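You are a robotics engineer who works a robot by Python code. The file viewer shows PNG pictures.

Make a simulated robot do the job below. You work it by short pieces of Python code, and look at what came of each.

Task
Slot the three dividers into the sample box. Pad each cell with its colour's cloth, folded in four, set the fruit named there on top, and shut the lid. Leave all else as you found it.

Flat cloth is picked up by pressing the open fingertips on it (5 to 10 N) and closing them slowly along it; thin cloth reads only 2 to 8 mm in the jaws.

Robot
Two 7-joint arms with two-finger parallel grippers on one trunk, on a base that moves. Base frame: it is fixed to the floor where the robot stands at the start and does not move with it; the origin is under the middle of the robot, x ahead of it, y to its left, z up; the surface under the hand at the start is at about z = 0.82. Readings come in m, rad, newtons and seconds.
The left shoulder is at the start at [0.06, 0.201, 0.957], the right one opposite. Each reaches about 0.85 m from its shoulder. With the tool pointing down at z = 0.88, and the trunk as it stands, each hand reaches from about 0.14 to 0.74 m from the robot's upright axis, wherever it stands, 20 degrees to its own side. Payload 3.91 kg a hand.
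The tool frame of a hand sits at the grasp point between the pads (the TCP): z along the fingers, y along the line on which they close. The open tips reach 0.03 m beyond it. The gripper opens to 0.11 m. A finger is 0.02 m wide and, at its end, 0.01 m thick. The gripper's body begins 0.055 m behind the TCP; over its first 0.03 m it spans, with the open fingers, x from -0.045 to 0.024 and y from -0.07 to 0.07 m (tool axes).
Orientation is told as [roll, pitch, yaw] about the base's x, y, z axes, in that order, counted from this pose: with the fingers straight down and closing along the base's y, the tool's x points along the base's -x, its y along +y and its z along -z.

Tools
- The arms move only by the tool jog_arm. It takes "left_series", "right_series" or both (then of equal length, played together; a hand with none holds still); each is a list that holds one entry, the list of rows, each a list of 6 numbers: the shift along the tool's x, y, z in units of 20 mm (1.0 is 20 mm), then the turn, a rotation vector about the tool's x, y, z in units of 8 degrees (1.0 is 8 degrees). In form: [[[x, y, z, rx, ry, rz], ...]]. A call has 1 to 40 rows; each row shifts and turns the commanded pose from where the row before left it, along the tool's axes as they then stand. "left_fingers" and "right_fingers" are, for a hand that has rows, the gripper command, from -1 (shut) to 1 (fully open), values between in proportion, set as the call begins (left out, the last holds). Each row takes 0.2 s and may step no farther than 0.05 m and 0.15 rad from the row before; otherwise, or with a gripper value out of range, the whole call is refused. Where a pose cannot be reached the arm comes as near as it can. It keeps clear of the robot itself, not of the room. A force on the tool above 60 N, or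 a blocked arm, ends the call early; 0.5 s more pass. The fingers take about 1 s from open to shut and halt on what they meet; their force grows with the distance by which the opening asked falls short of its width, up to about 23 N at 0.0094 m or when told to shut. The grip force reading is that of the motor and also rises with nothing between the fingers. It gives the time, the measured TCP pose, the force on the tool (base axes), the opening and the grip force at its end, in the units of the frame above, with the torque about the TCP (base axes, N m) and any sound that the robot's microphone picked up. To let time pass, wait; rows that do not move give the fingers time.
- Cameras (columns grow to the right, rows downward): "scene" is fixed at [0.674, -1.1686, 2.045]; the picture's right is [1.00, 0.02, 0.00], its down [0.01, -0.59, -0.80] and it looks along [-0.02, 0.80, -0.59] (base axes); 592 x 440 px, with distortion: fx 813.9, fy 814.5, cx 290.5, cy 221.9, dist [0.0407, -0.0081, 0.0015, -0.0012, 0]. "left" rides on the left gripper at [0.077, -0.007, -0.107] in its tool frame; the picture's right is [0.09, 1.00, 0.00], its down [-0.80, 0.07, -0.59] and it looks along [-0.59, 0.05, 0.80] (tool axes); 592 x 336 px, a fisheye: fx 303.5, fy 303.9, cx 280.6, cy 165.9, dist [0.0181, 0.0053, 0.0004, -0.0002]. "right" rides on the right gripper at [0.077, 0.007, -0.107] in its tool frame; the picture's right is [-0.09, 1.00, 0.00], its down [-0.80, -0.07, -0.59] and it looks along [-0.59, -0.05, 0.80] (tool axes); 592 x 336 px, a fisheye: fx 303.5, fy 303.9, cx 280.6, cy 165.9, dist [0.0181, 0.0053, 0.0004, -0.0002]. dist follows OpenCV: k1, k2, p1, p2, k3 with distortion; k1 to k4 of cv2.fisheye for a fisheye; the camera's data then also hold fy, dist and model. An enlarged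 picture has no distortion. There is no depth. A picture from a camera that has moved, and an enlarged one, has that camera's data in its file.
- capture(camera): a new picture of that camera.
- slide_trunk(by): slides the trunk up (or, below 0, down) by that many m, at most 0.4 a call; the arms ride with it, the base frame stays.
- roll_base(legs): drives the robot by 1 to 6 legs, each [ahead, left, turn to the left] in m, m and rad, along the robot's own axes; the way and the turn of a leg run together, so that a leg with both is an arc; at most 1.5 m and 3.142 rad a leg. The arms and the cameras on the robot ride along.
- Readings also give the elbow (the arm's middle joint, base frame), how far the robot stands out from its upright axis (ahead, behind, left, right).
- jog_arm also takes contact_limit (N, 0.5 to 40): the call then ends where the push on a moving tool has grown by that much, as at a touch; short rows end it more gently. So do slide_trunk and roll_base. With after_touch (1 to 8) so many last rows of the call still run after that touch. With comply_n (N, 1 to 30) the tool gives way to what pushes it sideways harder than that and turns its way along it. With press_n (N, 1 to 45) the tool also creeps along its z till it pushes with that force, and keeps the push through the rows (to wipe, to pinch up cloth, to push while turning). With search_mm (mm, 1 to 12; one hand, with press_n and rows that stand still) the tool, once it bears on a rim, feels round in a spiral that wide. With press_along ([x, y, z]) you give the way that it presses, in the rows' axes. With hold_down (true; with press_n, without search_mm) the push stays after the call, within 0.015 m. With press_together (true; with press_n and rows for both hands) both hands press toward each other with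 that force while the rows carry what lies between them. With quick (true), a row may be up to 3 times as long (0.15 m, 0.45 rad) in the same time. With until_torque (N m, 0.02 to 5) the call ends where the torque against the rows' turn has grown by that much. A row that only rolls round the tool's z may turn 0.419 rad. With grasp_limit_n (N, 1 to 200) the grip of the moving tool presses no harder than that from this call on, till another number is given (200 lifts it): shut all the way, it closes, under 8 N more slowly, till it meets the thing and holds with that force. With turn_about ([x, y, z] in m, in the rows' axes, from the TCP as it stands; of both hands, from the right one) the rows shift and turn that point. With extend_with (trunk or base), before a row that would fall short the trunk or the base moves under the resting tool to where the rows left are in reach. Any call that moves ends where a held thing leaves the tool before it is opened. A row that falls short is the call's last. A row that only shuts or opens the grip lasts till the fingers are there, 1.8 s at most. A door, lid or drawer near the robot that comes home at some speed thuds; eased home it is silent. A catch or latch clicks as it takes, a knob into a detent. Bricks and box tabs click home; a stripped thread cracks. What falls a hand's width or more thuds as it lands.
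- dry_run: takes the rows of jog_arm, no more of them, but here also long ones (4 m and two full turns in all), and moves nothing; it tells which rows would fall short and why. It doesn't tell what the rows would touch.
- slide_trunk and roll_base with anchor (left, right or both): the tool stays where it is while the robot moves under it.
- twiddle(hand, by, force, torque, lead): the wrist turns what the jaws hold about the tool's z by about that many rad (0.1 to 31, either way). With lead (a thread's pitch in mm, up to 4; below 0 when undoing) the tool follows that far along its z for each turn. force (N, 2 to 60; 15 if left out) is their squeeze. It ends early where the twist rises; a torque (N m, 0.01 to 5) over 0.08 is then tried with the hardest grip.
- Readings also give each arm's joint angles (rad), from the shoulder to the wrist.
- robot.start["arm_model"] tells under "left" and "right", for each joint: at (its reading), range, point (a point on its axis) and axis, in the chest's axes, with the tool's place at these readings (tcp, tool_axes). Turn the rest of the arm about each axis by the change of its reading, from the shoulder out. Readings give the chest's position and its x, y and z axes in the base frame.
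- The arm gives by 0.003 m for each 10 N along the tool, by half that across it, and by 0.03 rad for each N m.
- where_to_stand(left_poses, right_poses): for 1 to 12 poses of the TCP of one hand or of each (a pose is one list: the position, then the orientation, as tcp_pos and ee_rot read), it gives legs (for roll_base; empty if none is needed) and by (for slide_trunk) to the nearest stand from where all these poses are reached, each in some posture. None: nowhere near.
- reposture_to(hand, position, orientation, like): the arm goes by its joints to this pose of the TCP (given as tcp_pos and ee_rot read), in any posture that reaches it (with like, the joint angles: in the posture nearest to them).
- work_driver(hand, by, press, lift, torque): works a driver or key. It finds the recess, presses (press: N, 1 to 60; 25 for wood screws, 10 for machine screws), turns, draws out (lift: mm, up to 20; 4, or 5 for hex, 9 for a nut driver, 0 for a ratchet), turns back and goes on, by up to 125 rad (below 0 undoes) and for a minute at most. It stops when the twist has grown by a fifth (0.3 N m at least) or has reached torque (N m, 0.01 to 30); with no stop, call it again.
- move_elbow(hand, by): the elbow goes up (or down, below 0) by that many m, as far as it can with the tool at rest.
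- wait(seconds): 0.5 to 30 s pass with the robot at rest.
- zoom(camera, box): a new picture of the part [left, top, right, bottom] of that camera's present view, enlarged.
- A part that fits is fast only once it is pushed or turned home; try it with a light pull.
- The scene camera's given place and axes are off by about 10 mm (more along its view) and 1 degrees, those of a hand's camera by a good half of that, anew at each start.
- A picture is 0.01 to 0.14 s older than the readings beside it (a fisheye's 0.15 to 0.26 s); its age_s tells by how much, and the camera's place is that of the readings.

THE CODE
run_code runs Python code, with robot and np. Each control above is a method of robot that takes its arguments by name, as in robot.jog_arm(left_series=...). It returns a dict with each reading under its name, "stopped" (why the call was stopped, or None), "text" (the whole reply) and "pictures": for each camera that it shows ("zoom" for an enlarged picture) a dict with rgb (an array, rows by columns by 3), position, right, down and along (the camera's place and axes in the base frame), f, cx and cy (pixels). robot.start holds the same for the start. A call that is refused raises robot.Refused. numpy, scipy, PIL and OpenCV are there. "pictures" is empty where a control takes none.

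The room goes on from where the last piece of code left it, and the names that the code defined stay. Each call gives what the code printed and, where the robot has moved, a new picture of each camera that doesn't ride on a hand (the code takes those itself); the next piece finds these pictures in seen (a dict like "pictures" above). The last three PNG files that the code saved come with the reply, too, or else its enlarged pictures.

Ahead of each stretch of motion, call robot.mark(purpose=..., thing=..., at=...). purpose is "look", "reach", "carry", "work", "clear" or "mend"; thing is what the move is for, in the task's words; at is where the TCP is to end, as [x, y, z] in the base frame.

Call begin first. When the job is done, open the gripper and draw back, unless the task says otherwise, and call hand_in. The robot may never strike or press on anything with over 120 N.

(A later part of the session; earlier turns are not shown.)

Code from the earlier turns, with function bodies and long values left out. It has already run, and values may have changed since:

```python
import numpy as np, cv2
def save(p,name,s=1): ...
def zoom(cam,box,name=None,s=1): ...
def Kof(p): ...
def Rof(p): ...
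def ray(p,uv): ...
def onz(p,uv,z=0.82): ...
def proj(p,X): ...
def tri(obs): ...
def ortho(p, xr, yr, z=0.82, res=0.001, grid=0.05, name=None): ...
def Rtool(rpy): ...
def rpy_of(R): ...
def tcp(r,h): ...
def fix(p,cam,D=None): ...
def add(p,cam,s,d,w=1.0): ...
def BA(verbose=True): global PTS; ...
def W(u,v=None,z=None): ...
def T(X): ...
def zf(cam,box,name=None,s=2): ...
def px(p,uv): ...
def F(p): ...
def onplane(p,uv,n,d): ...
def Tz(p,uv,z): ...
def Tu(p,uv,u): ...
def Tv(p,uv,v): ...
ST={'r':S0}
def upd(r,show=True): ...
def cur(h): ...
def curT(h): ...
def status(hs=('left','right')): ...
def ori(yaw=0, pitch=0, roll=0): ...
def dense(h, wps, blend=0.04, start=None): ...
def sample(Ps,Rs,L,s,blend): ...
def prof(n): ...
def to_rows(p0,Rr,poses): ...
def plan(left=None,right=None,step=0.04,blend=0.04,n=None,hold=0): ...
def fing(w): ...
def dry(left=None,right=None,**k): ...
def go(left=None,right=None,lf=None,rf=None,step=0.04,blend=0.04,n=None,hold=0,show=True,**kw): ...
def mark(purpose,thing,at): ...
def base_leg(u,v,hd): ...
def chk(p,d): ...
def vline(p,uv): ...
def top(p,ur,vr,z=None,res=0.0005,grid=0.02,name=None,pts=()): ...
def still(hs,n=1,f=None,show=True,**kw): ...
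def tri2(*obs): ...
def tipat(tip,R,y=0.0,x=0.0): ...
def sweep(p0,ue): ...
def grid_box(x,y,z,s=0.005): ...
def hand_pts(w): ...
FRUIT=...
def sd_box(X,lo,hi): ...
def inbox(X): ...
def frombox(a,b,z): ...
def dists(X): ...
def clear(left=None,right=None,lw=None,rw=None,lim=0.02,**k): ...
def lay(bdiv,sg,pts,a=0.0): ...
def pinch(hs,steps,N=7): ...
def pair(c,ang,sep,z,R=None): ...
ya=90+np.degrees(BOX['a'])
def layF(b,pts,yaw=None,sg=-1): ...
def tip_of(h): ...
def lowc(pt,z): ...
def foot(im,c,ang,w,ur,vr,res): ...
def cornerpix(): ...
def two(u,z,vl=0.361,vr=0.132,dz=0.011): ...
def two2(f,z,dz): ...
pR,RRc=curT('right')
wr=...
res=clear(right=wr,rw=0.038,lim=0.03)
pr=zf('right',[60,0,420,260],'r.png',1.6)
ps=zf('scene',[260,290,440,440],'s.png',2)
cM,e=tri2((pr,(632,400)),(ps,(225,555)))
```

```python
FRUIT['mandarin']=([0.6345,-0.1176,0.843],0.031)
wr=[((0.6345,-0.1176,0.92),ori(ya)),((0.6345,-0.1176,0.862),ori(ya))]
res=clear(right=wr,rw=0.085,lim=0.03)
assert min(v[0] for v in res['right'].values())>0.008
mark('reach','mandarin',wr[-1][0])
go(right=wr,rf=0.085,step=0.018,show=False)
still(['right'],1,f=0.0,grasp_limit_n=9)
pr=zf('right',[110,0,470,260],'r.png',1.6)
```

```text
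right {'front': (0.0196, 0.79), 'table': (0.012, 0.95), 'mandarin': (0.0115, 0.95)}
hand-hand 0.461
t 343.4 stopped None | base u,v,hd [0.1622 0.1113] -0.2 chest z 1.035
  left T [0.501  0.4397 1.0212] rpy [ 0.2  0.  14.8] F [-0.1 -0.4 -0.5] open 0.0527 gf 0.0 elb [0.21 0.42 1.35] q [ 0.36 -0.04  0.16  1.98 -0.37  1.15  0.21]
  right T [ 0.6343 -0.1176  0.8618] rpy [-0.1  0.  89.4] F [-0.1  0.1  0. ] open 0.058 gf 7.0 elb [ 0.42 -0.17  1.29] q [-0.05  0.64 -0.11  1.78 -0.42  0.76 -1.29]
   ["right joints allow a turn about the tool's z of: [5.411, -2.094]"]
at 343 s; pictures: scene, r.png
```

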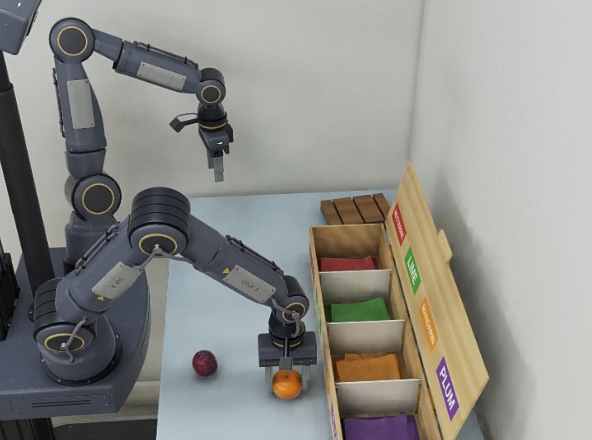

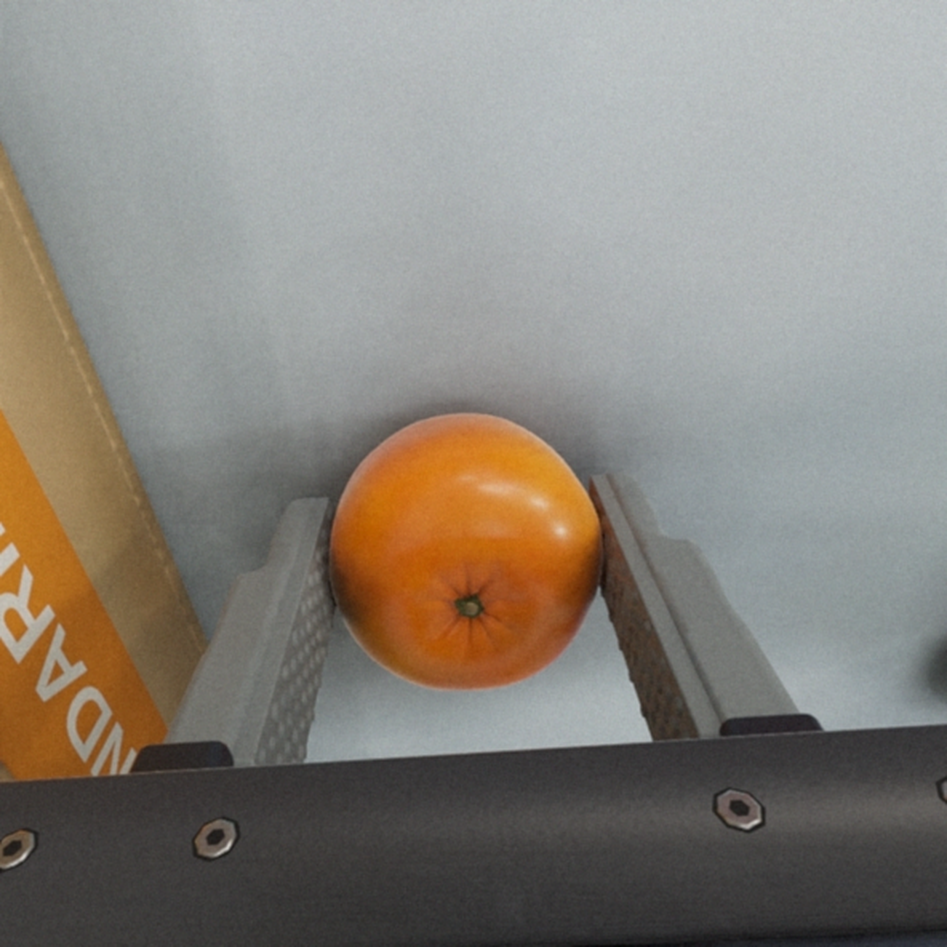

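```python
FRUIT.pop('mandarin',None)
def heldclear(h,r,dz):
    m={}
    for p,R in ST['plan'][h]:
        for k,v in dists(np.array([p+R[:,2]*dz])).items(): m[k]=min(m.get(k,9),v-r)
    print('held',{k:round(float(v),4) for k,v in m.items() if v<0.04})
    return m
tg=frombox(0.0,-0.086,0.884)
wr=[((0.636,-0.1176,0.95),ori(ya)),((0.675,-0.117,1.0),ori(ya)),((0.775,tg[1],1.0),ori(ya)),((tg[0],tg[1],0.95),ori(ya)),(tg,ori(ya))]
res=clear(right=wr,rw=0.06,lim=0.03); m=heldclear('right',0.031,0.019)
assert min(v[0] for v in res['right'].values())>0.008
mark('carry','mandarin',tg-[0,0,0.01])
go(right=wr,step=0.03)
go(right=[(tg-[0,0,0.016],ori(ya))],step=0.004,contact_limit=2.5)
pr=zf('right',[110,0,470,260],'r.png',1.6)
```

```text
right {'front': (0.0223, 0.0), 'table': (0.0138, 0.0)}
hand-hand 0.461
held {'front': 0.0315, 'table': -0.0061}
t 346.9 stopped None | base u,v,hd [0.1622 0.1113] -0.2 chest z 1.0351
  left T [0.5011 0.4398 1.0211] rpy [ 0.2  0.  14.8] F [-0.3 -0.3 -0.5] open 0.0527 gf 0.0 elb [0.21 0.42 1.35] q [ 0.36 -0.04  0.16  1.98 -0.37  1.15  0.21]
  right T [ 0.8022 -0.1133  0.8833] rpy [ 0.3  0.  89.3] F [-0.1  0.3 -0.9] open 0.0578 gf 7.8 elb [ 0.51 -0.15  1.2 ] q [-0.01  1.02 -0.04  0.94 -0.34  1.2  -1.44]
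   ["right joints allow a turn about the tool's z of: [4.887, -1.745]"]
t 348.6 stopped stopped in row 5 (right hand): the force on the tool changed by as much as was asked; the commanded pose now lies on the row's line, as far along as the tool got | base u,v,hd [0.1622 0.1113] -0.2 chest z 1.0351
  left T [0.5011 0.4398 1.021 ] rpy [ 0.2  0.1 14.8] F [-0.2 -0.4 -0.4] open 0.0527 gf 0.1 elb [0.21 0.42 1.35] q [ 0.36 -0.04  0.16  1.98 -0.37  1.15  0.21]
  right T [ 0.8021 -0.113   0.8706] rpy [-0.1  0.  89.4] F [ 0.1 -0.1  0.8] open 0.0578 gf 8.5 elb [ 0.51 -0.14  1.2 ] q [-0.02  1.03 -0.07  0.96 -0.31  1.16 -1.45]
   ["right joints allow a turn about the tool's z of: [4.887, -1.745]", "stopped in row 5 (right hand): the force on the tool changed by as much as was asked; the commanded pose now lies on the row's line, as far along as the tool got"]
at 349 s; pictures: scene, r.png
```

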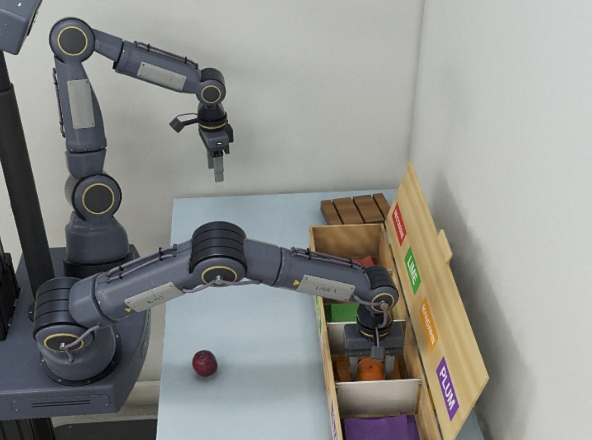

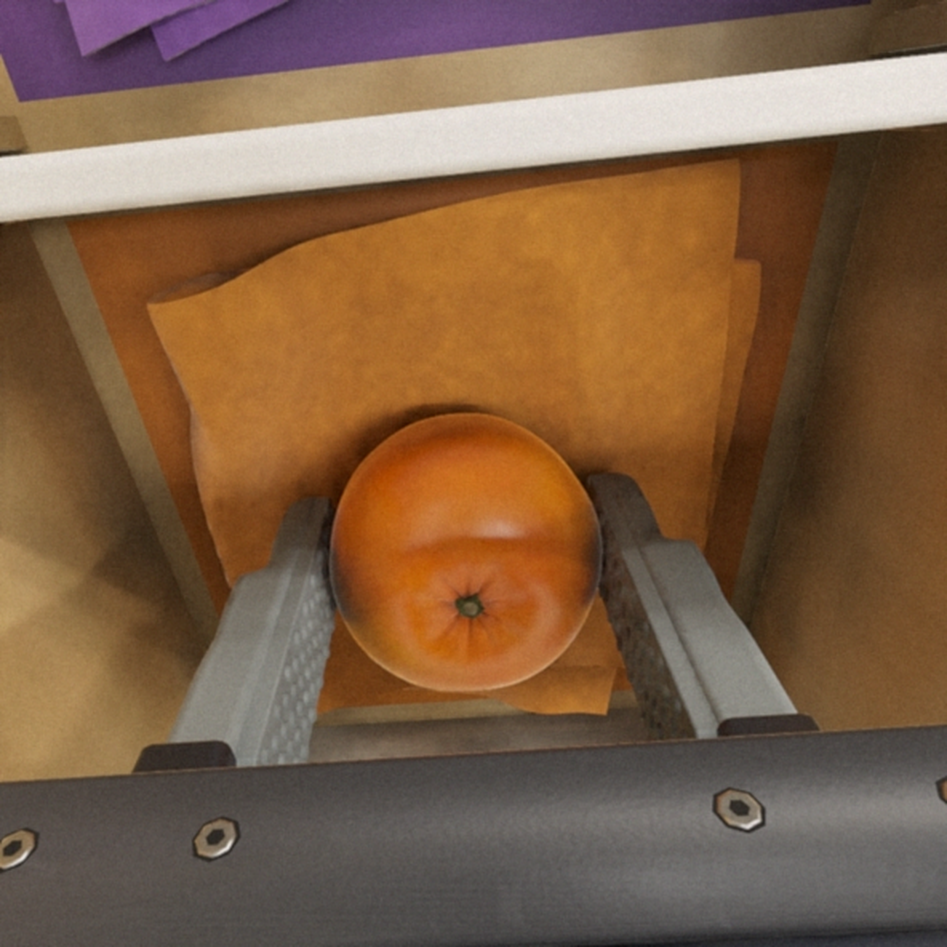

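```python
pR,RRc=curT('right')
wr=[(pR+[0,0,0.085],ori(ya)),((0.75,-0.108,0.99),ori(ya)),((0.56,-0.07,0.985),ori(ya)),((0.467,-0.054,0.955),ori(ya))]
res=clear(right=wr,rw=0.08,lim=0.03); dry(right=wr,step=0.035)
assert min(v[0] for v in res['right'].values())>0.008
mark('clear','mandarin',pR+[0,0,0.1])
still(['right'],1,f=0.08,show=False)
mark('reach','plum',(0.467,-0.054,0.862))
go(right=wr,step=0.035)
pr=zf('right',[170,0,410,200],'r.png',1.6)
ps=zf('scene',[160,310,260,410],'s.png',2)
ps2=zf('scene',[290,240,450,440],'s2.png',2)
```

```text
right {'front': (0.0227, 0.22), 'back': (0.0246, 0.0), 'table': (0.0226, 0.0)}
hand-hand 0.388
15 rows: every row is in reach
t 352.9 stopped None | base u,v,hd [0.1622 0.1113] -0.2 chest z 1.0352
  left T [0.501  0.4398 1.0211] rpy [ 0.2  0.1 14.8] F [-0.2 -0.4 -0.5] open 0.0527 gf 0.0 elb [0.22 0.42 1.35] q [ 0.36 -0.03  0.16  1.98 -0.38  1.15  0.21]
  right T [ 0.4673 -0.053   0.9556] rpy [-0.2  0.1 89.4] F [ 0.   0.5 -0.1] open 0.0798 gf 0.0 elb [ 0.27 -0.19  1.35] q [-0.33  0.13 -0.01  2.27 -0.43  0.9  -0.95]
   ["right joints allow a turn about the tool's z of: [4.014, -2.094]"]
at 353 s; pictures: scene, r.png, s.png, s2.png
```

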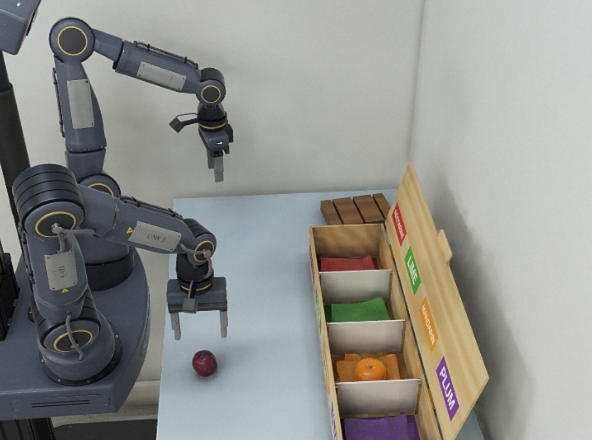

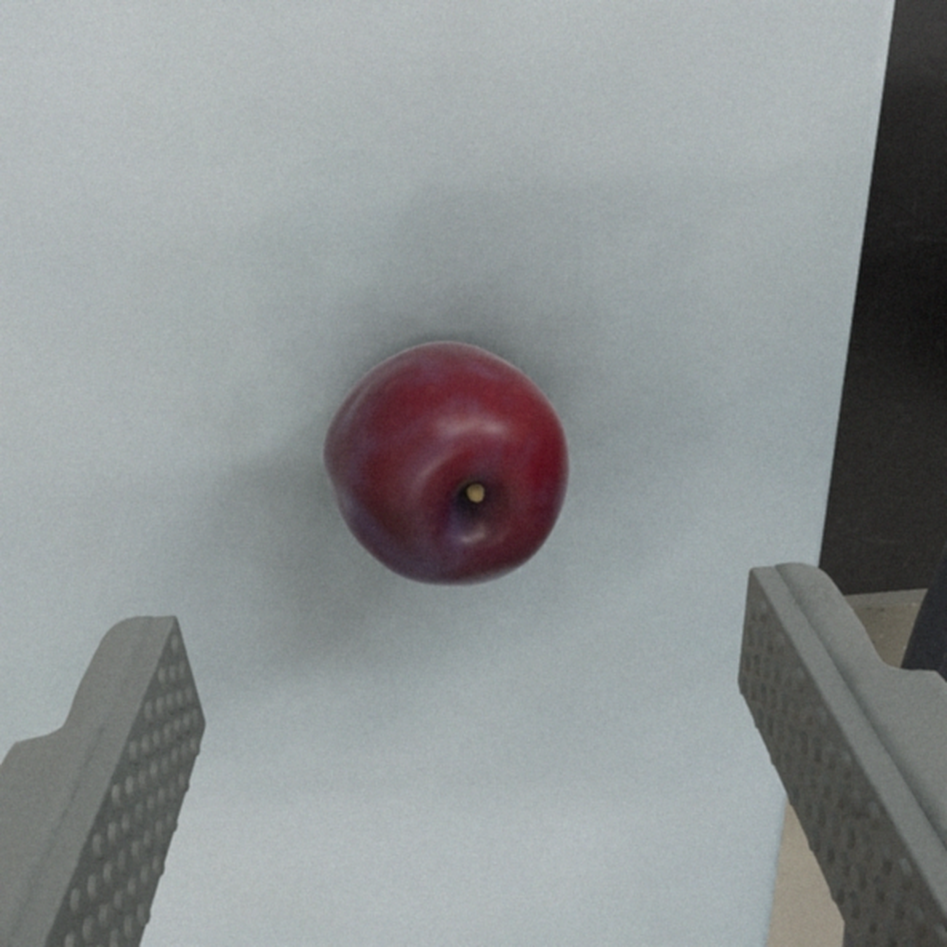

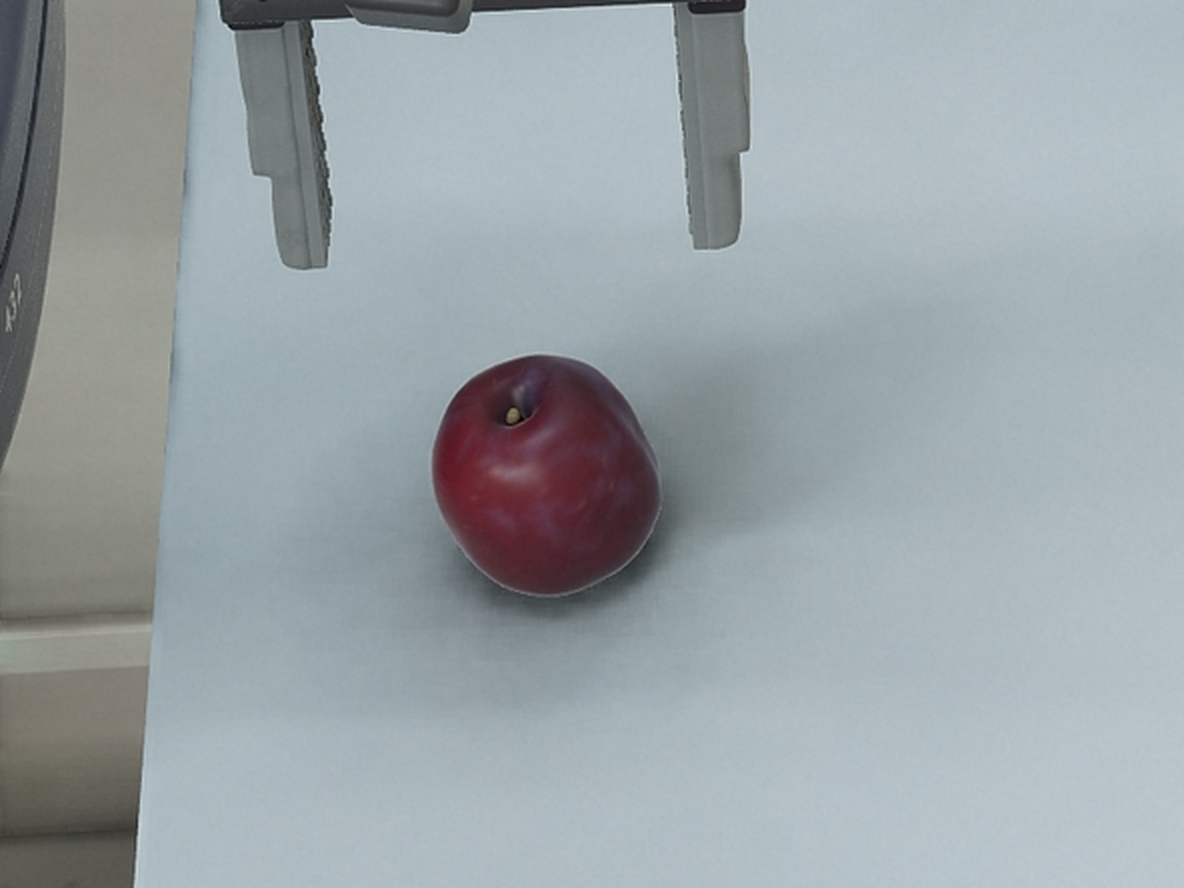

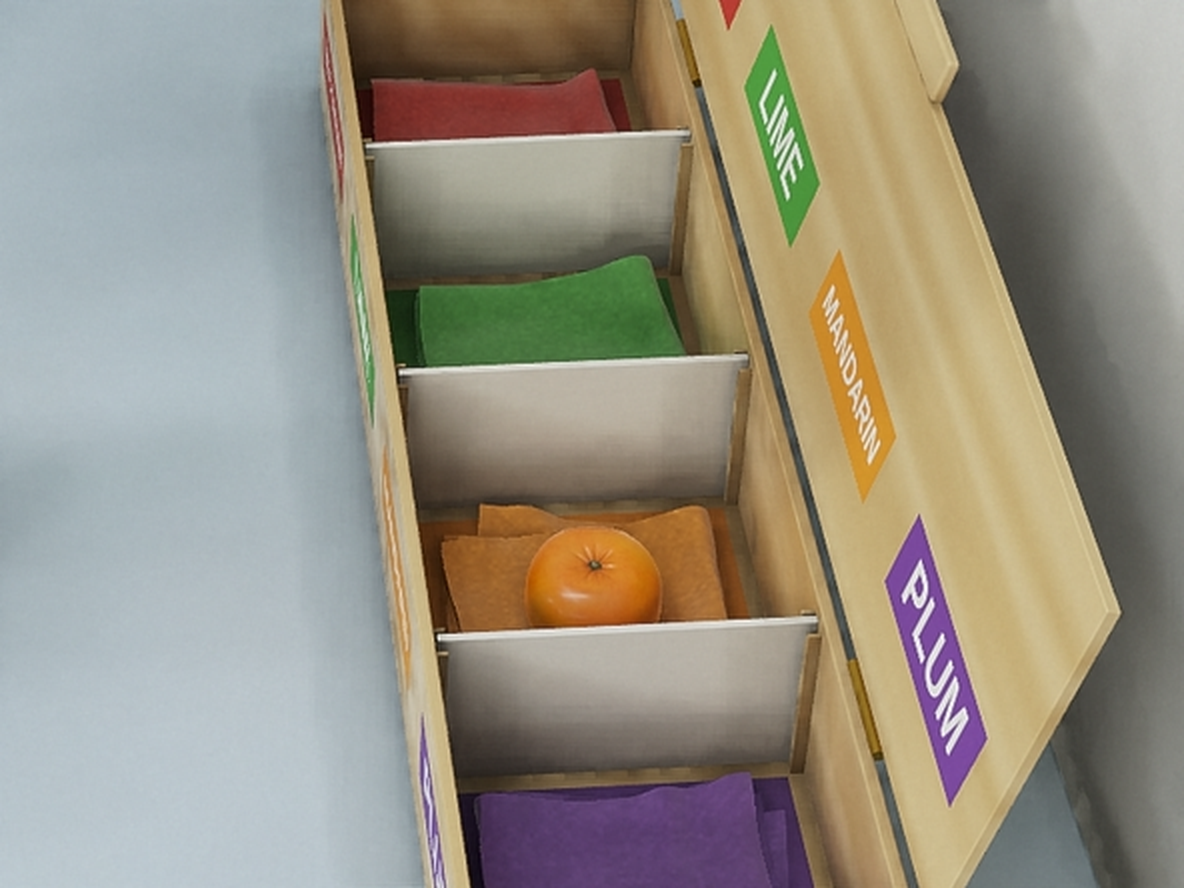

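```python
cP,e=tri2((pr,(446,463)),(ps,(547,475))); print('centre',cP,e,'stem',tri2((pr,(475,492)),(ps,(513,414))))
print('width',np.linalg.norm(Tz(pr,(324,455),cP[2])-Tz(pr,(569,465),cP[2])))
for uv in [(480,795),(750,775),(788,810)]: print(inbox(np.array([Tz(ps2,uv,0.833)])))
FRUIT['plum']=([cP[0],cP[1],0.846],0.027)
wr=[((cP[0],cP[1],0.91),ori(ya)),((cP[0],cP[1],0.863),ori(ya))]
res=clear(right=wr,rw=0.08,lim=0.03)
assert min(v[0] for v in res['right'].values())>0.008
mark('reach','plum',wr[-1][0])
go(right=wr,step=0.025,show=False)
still(['right'],1,f=0.0,grasp_limit_n=8)
pr=zf('right',[170,20,410,240],'r.png',1.6)
```

```text
centre [ 0.4696 -0.0485  0.8414] [0.0008, 0.0008] stem (array([ 0.4636, -0.0508,  0.8641]), [0.0005, 0.0005])
width 0.05289226216538045
[[-0.0606 -0.1813  0.833 ]]
[[ 0.0579 -0.1778  0.833 ]]
[[ 0.0708 -0.1981  0.833 ]]
right {'table': (0.013, 0.94), 'plum': (0.0131, 0.89)}
hand-hand 0.382
t 357.3 stopped None | base u,v,hd [0.1622 0.1113] -0.2 chest z 1.0352
  left T [0.5012 0.4398 1.021 ] rpy [ 0.2  0.1 14.8] F [-0.  -0.4 -0.4] open 0.0527 gf 0.2 elb [0.22 0.42 1.35] q [ 0.36 -0.03  0.16  1.98 -0.38  1.15  0.21]
  right T [ 0.4697 -0.0483  0.8637] rpy [ 0.4 -0.2 88.9] F [ 0.1 -0.3  1.6] open 0.0483 gf 5.9 elb [ 0.36 -0.16  1.34] q [-0.3   0.42 -0.1   2.35 -0.61  0.53 -0.8 ]
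   ["right joints allow a turn about the tool's z of: [5.585, -2.618]"]
at 357 s; pictures: scene, r.png
```

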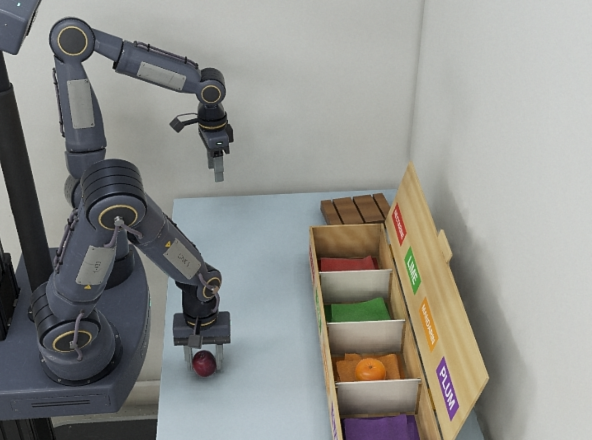

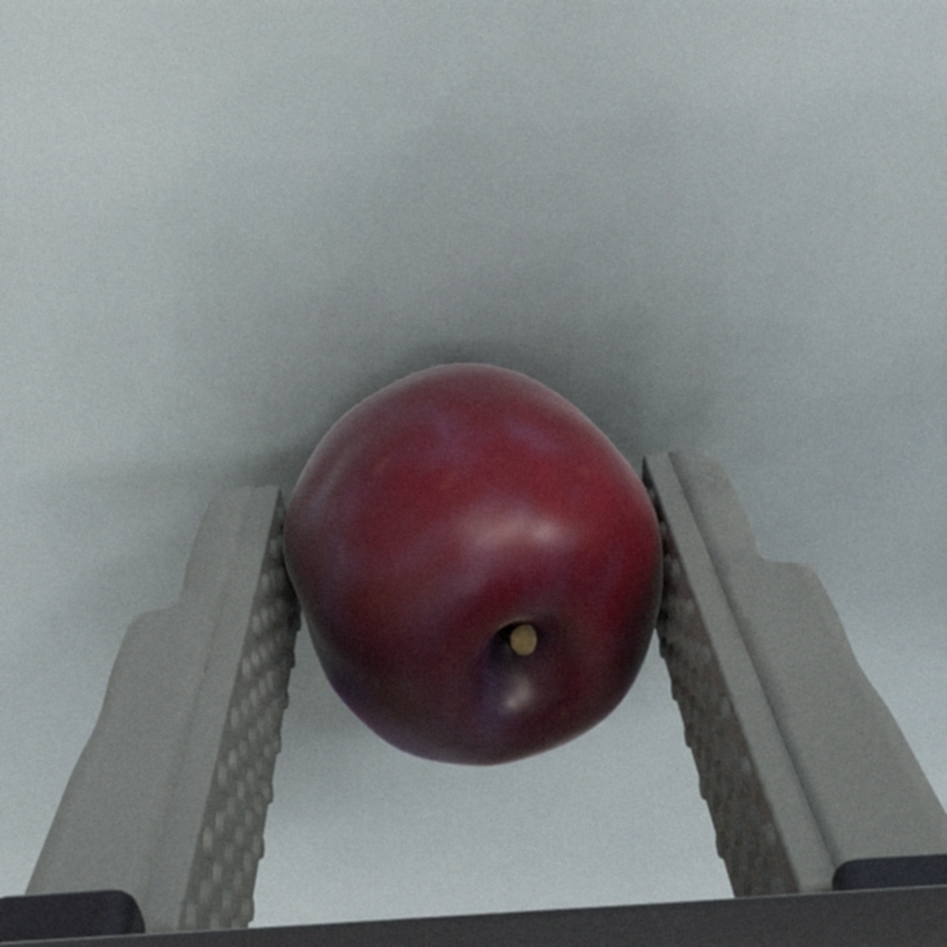

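```python
FRUIT.pop('plum',None)
tg=frombox(0.0,-0.243,0.885)
wr=[((0.475,-0.052,0.93),ori(ya)),((0.62,-0.17,0.995),ori(ya)),((0.775,-0.262,0.995),ori(ya)),((tg[0],tg[1],0.95),ori(ya)),(tg,ori(ya))]
res=clear(right=wr,rw=0.052,lim=0.03); m=heldclear('right',0.027,0.02); dry(right=wr,step=0.035)
assert min(v[0] for v in res['right'].values())>0.008
mark('carry','plum',tg-[0,0,0.01])
go(right=wr,step=0.035)
pr0=zf('right',[110,0,470,260],'r0.png',1.6)
go(right=[(tg-[0,0,0.017],ori(ya))],step=0.004,contact_limit=2.5)
pr=zf('right',[110,0,470,260],'r.png',1.6)
```

```text
right {'table': (0.0155, 0.0)}
hand-hand 0.383
held {'front': 0.0295, 'table': -0.0012}
18 rows: every row is in reach
t 361.4 stopped None | base u,v,hd [0.1622 0.1113] -0.2 chest z 1.0355
  left T [0.5009 0.4394 1.0213] rpy [ 0.2  0.  14.8] F [-0.1 -0.3 -0.4] open 0.0527 gf 0.0 elb [0.21 0.42 1.35] q [ 0.36 -0.04  0.16  1.98 -0.37  1.15  0.21]
  right T [ 0.8004 -0.2692  0.8855] rpy [-0.2 -0.2 89.5] F [-0.3  0.2 -0.4] open 0.0475 gf 6.7 elb [ 0.5  -0.21  1.18] q [ 0.21  1.02 -0.1   0.76 -0.26  1.27 -1.77]
   ["right joints allow a turn about the tool's z of: [5.061, -1.396]"]
t 363.2 stopped stopped in row 7 (right hand): the force on the tool changed by as much as was asked; the commanded pose now lies on the row's line, as far along as the tool got | base u,v,hd [0.1622 0.1113] -0.2 chest z 1.0354
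  left T [0.501  0.4394 1.0212] rpy [ 0.2  0.  14.8] F [-0.2 -0.4 -0.5] open 0.0527 gf 0.0 elb [0.21 0.42 1.35] q [ 0.36 -0.04  0.16  1.98 -0.37  1.15  0.21]
  right T [ 0.8001 -0.2706  0.872 ] rpy [-0.2 -0.2 89.5] F [0.1 0.1 0.3] open 0.0475 gf 6.4 elb [ 0.51 -0.21  1.18] q [ 0.22  1.03 -0.1   0.77 -0.26  1.25 -1.77]
   ["right joints allow a turn about the tool's z of: [5.061, -1.396]", "stopped in row 7 (right hand): the force on the tool changed by as much as was asked; the commanded pose now lies on the row's line, as far along as the tool got"]
at 363 s; pictures: scene, r0.png, r.png
```

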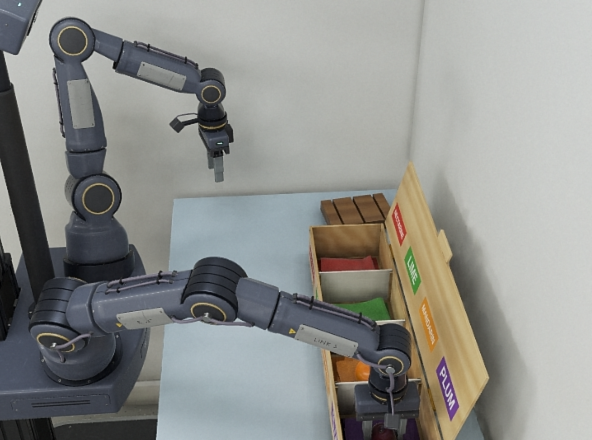

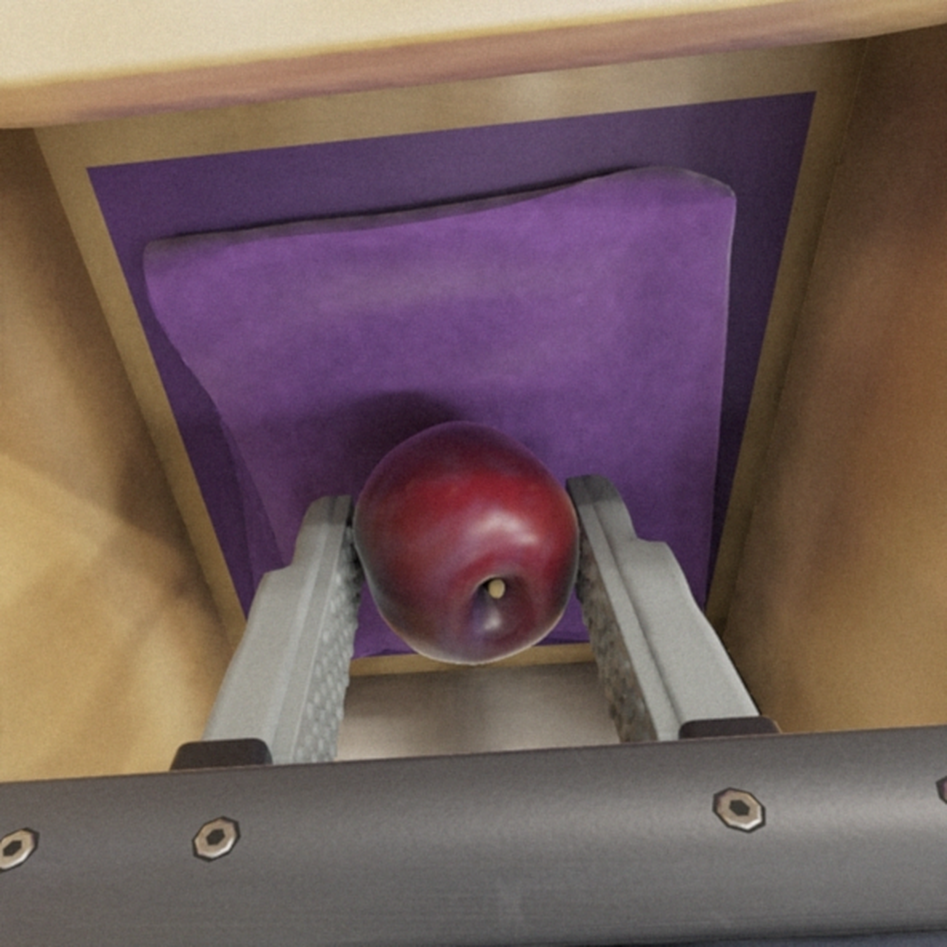

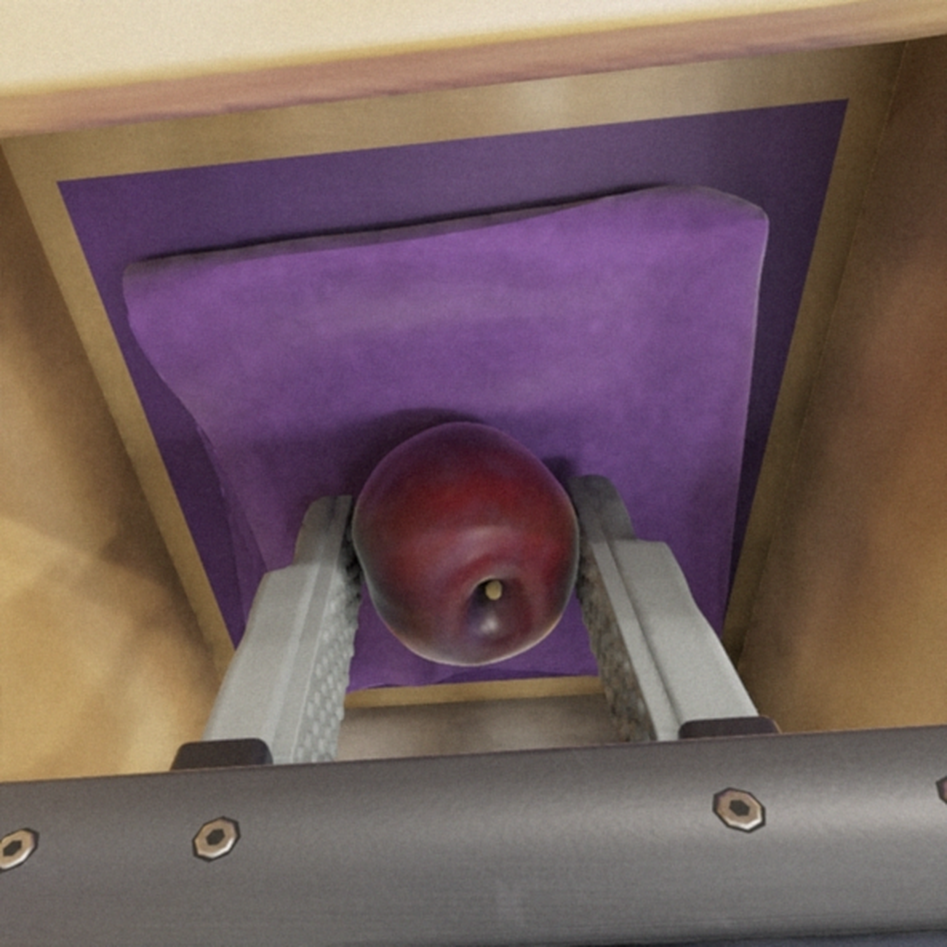

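```python
pR,RRc=curT('right')
wr=[(pR+[0,0,0.085],ori(ya)),((0.75,-0.285,0.99),ori(ya)),((0.54,-0.345,0.985),ori(ya)),((0.442,-0.372,0.955),ori(ya))]
res=clear(right=wr,rw=0.078,lim=0.03); dry(right=wr,step=0.035)
assert min(v[0] for v in res['right'].values())>0.008
mark('clear','plum',pR+[0,0,0.1])
still(['right'],1,f=0.078,show=False)
pr0=zf('right',[110,0,470,260],'r0.png',1.6)
mark('reach','lime',(0.442,-0.372,0.862))
go(right=wr,step=0.035)
pr=zf('right',[170,0,410,200],'r.png',1.6)
ps2=zf('scene',[290,240,450,440],'s2.png',2)
```

```text
right {'front': (0.0245, 0.21), 'back': (0.0258, 0.0), 'table': (0.0239, 0.0)}
hand-hand 0.652
16 rows: every row is in reach
t 367.7 stopped None | base u,v,hd [0.1622 0.1113] -0.2 chest z 1.0355
  left T [0.5008 0.4392 1.0213] rpy [ 0.2  0.  14.8] F [-0.  -0.3 -0.4] open 0.0527 gf 0.1 elb [0.22 0.42 1.35] q [ 0.36 -0.03  0.16  1.98 -0.38  1.15  0.21]
  right T [ 0.4405 -0.3706  0.956 ] rpy [ 0.   0.3 89. ] F [-0.3  0.2  0.2] open 0.0775 gf 0.0 elb [ 0.24 -0.22  1.35] q [ 0.53  0.06 -0.27  1.92 -0.29  0.92 -2.21]
   ["right joints allow a turn about the tool's z of: [5.236, -0.698]"]
at 368 s; pictures: scene, r0.png, r.png, s2.png
```

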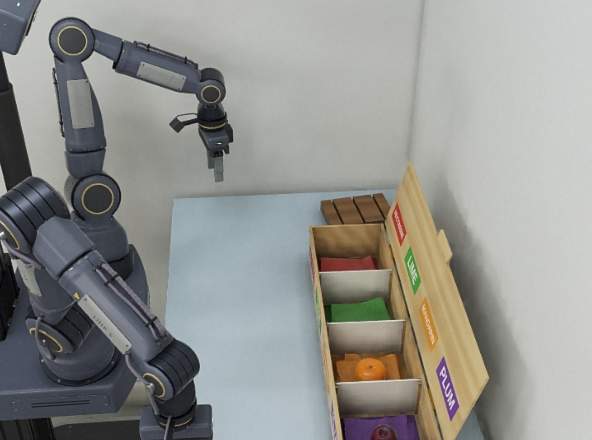

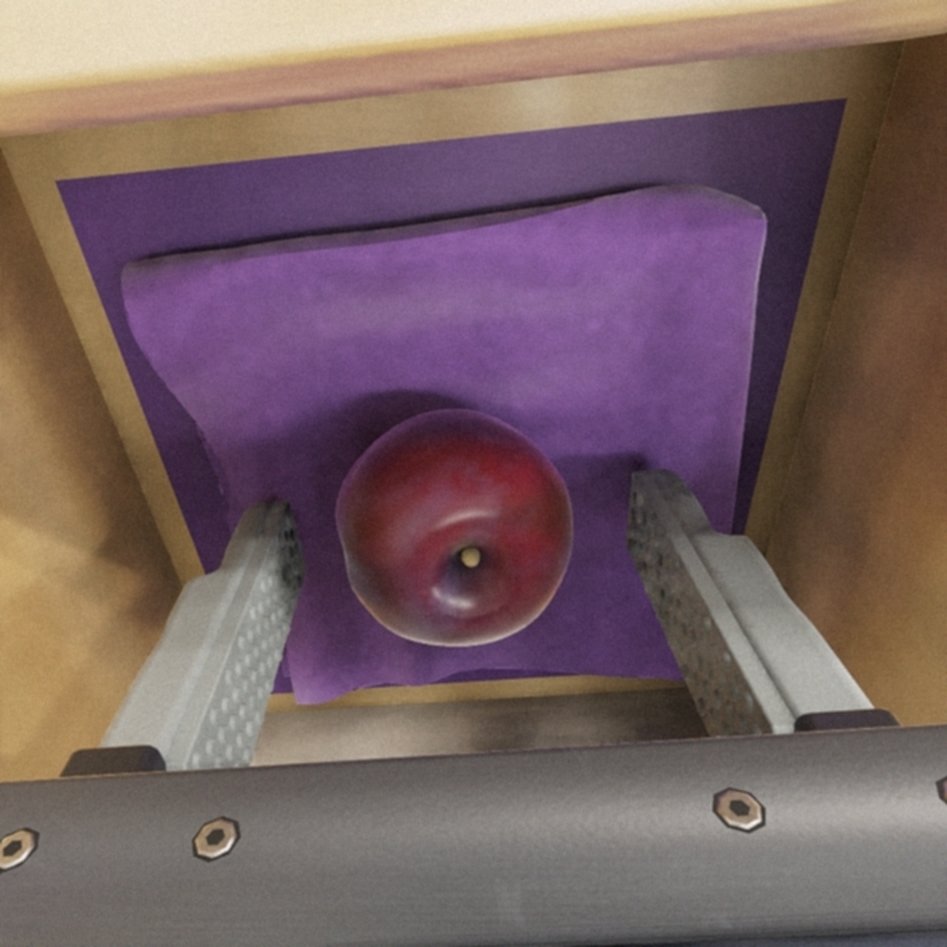

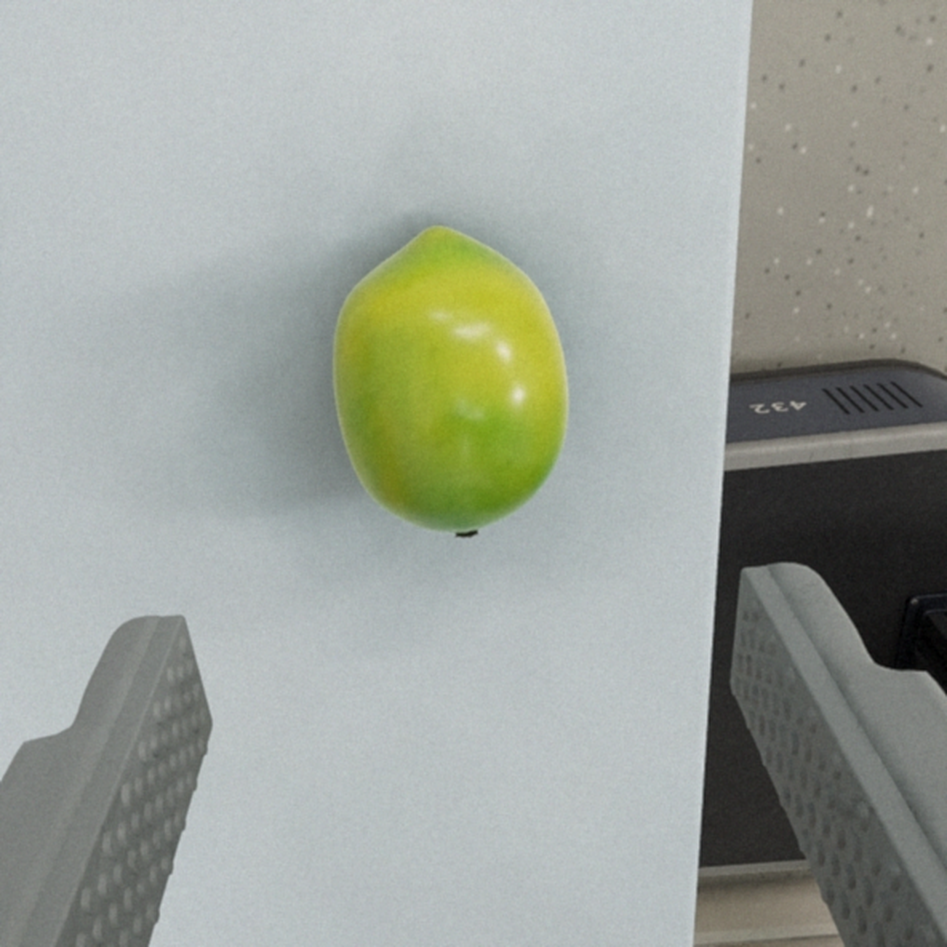

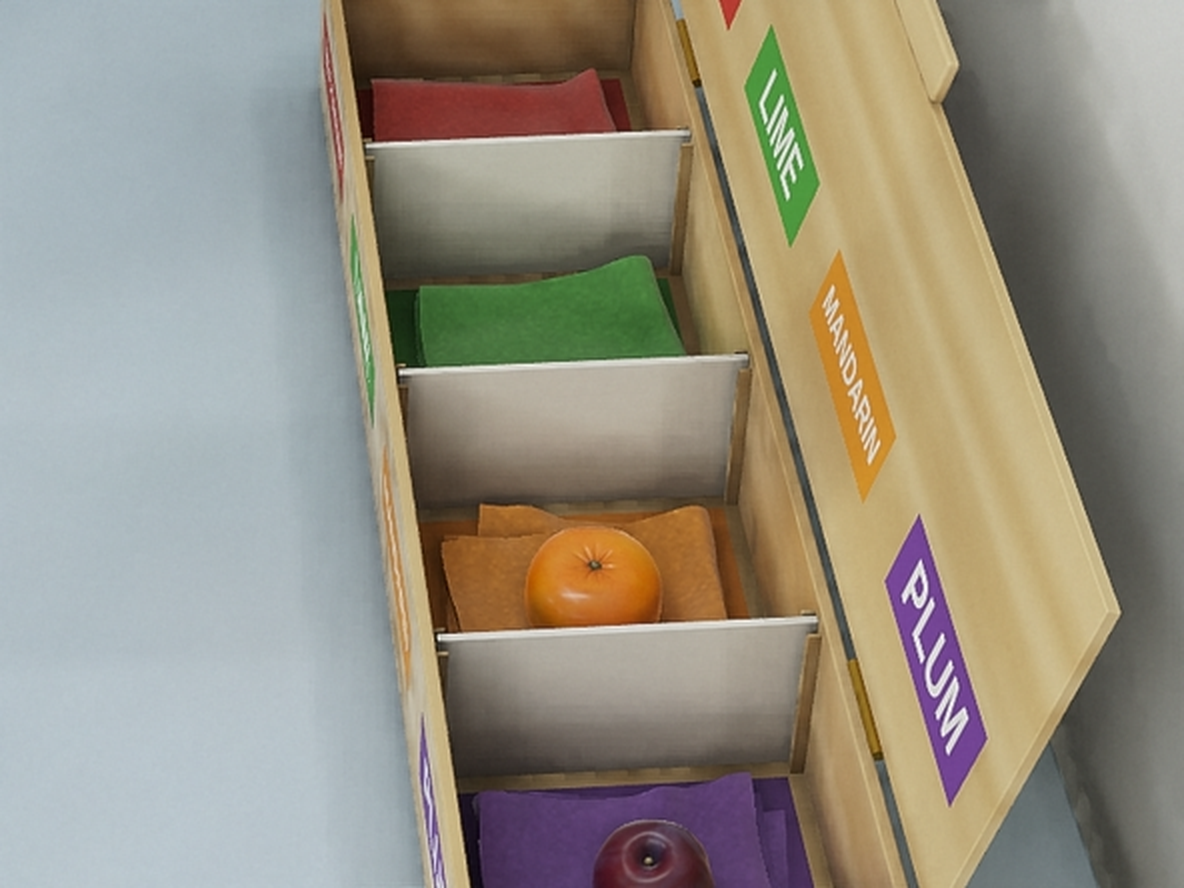

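```python
cLi=Tz(pr,(451,386),0.8445); print(cLi,'width',np.linalg.norm(Tz(pr,(333,375),0.8445)-Tz(pr,(568,392),0.8445)),Tz(pr,(436,227),0.8445),Tz(pr,(467,533),0.8445))
FRUIT['lime']=([cLi[0],cLi[1],0.8445],0.026)
wr=[((cLi[0],cLi[1],0.91),ori(ya)),((cLi[0],cLi[1],0.863),ori(ya))]
res=clear(right=wr,rw=0.078,lim=0.03); dry(right=wr)
assert min(v[0] for v in res['right'].values())>0.008
mark('reach','lime',wr[-1][0])
go(right=wr,step=0.025,show=False)
still(['right'],1,f=0.0,grasp_limit_n=9)
pr=zf('right',[170,20,410,240],'r.png',1.6)
for uv in [(420,287),(648,257),(683,355),(425,365)]: print(inbox(np.array([Tz(ps2,uv,0.833)])))
```

```text
[ 0.4391 -0.3838  0.8445] width 0.048007170096478397 [ 0.4392 -0.4133  0.8445] [ 0.4386 -0.3513  0.8445]
right {'table': (0.013, 0.94), 'lime': (0.0131, 0.94)}
hand-hand 0.704
4 rows: every row is in reach
t 371.7 stopped None | base u,v,hd [0.1622 0.1113] -0.2 chest z 1.0355
  left T [0.501  0.4391 1.0213] rpy [ 0.2  0.  14.8] F [-0.1 -0.3 -0.4] open 0.0527 gf 0.0 elb [0.22 0.42 1.35] q [ 0.36 -0.03  0.16  1.98 -0.38  1.15  0.21]
  right T [ 0.4398 -0.3833  0.8634] rpy [ 0.3  0.1 89.6] F [-0.1  0.4 -0.1] open 0.0455 gf 7.3 elb [ 0.3  -0.26  1.32] q [ 0.63  0.3  -0.3   1.95 -0.22  0.64 -2.31]
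   ["right joints allow a turn about the tool's z of: [6.283, -0.873]"]
[[-0.0523  0.1478  0.833 ]]
[[0.0663 0.163  0.833 ]]
[[0.0722 0.0891 0.833 ]]
[[-0.0559  0.0903  0.833 ]]
at 372 s; pictures: scene, r.png
```

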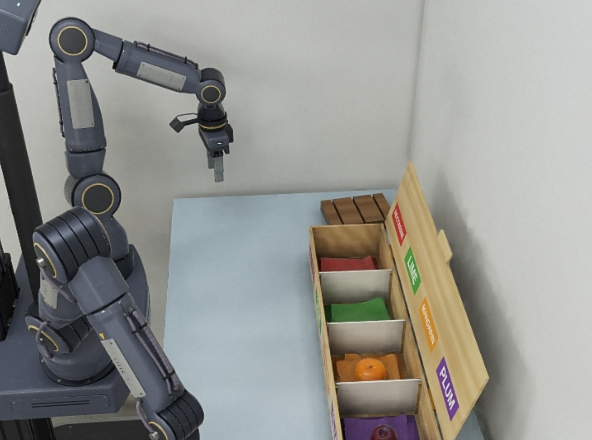

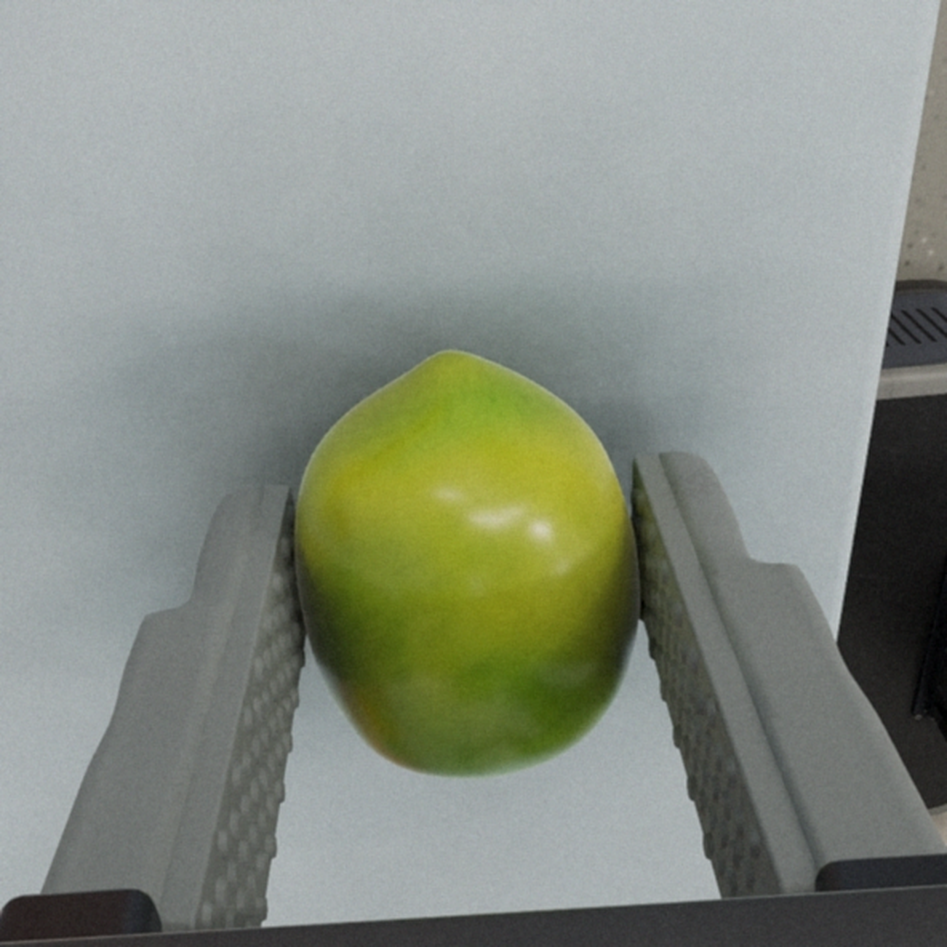

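```python
FRUIT.pop('lime',None)
tg=frombox(0.004,0.086,0.885)
wr=[((0.445,-0.375,0.93),ori(ya)),((0.60,-0.15,0.995),ori(ya)),((0.778,0.04,0.995),ori(ya)),((tg[0],tg[1],0.95),ori(ya)),(tg,ori(ya))]
res=clear(right=wr,rw=0.05,lim=0.03); m=heldclear('right',0.03,0.02); dry(right=wr,step=0.035)
assert min(v[0] for v in res['right'].values())>0.008
mark('carry','lime',tg-[0,0,0.01])
go(right=wr,step=0.035)
go(right=[(tg-[0,0,0.017],ori(ya))],step=0.004,contact_limit=2.5)
pr=zf('right',[110,0,470,260],'r.png',1.6)
```

```text
right {'table': (0.0153, 0.0)}
hand-hand 0.363
held {'front': 0.0265, 'div': 0.0311, 'table': -0.0045}
23 rows: every row is in reach
t 376.6 stopped None | base u,v,hd [0.1622 0.1113] -0.2 chest z 1.0351
  left T [0.501  0.4402 1.021 ] rpy [ 0.2  0.  14.8] F [-0.1 -0.3 -0.2] open 0.0527 gf 0.1 elb [0.21 0.42 1.35] q [ 0.36 -0.04  0.16  1.98 -0.37  1.15  0.21]
  right T [0.8089 0.0587 0.8866] rpy [-0.1  0.  89.2] F [-0.1  0.5 -0.7] open 0.0455 gf 7.2 elb [ 0.53 -0.06  1.18] q [-0.25  1.2   0.04  0.76 -0.4   1.3  -1.16]
   ["right joints allow a turn about the tool's z of: [4.538, -1.92]"]
t 378.6 stopped stopped in row 7 (right hand): the force on the tool changed by as much as was asked; the commanded pose now lies on the row's line, as far along as the tool got | base u,v,hd [0.1622 0.1113] -0.2 chest z 1.0351
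  left T [0.501  0.4403 1.0209] rpy [ 0.2  0.1 14.8] F [-0.1 -0.2 -0.3] open 0.0527 gf 0.1 elb [0.21 0.42 1.35] q [ 0.36 -0.04  0.16  1.98 -0.37  1.15  0.21]
  right T [0.8078 0.0592 0.8711] rpy [-0.1  0.  89.2] F [-0.2  0.6  0.9] open 0.0455 gf 7.7 elb [ 0.53 -0.06  1.17] q [-0.25  1.22  0.04  0.78 -0.4   1.26 -1.15]
   ["right joints allow a turn about the tool's z of: [4.538, -1.92]", "stopped in row 7 (right hand): the force on the tool changed by as much as was asked; the commanded pose now lies on the row's line, as far along as the tool got"]
at 379 s; pictures: scene, r.png
```

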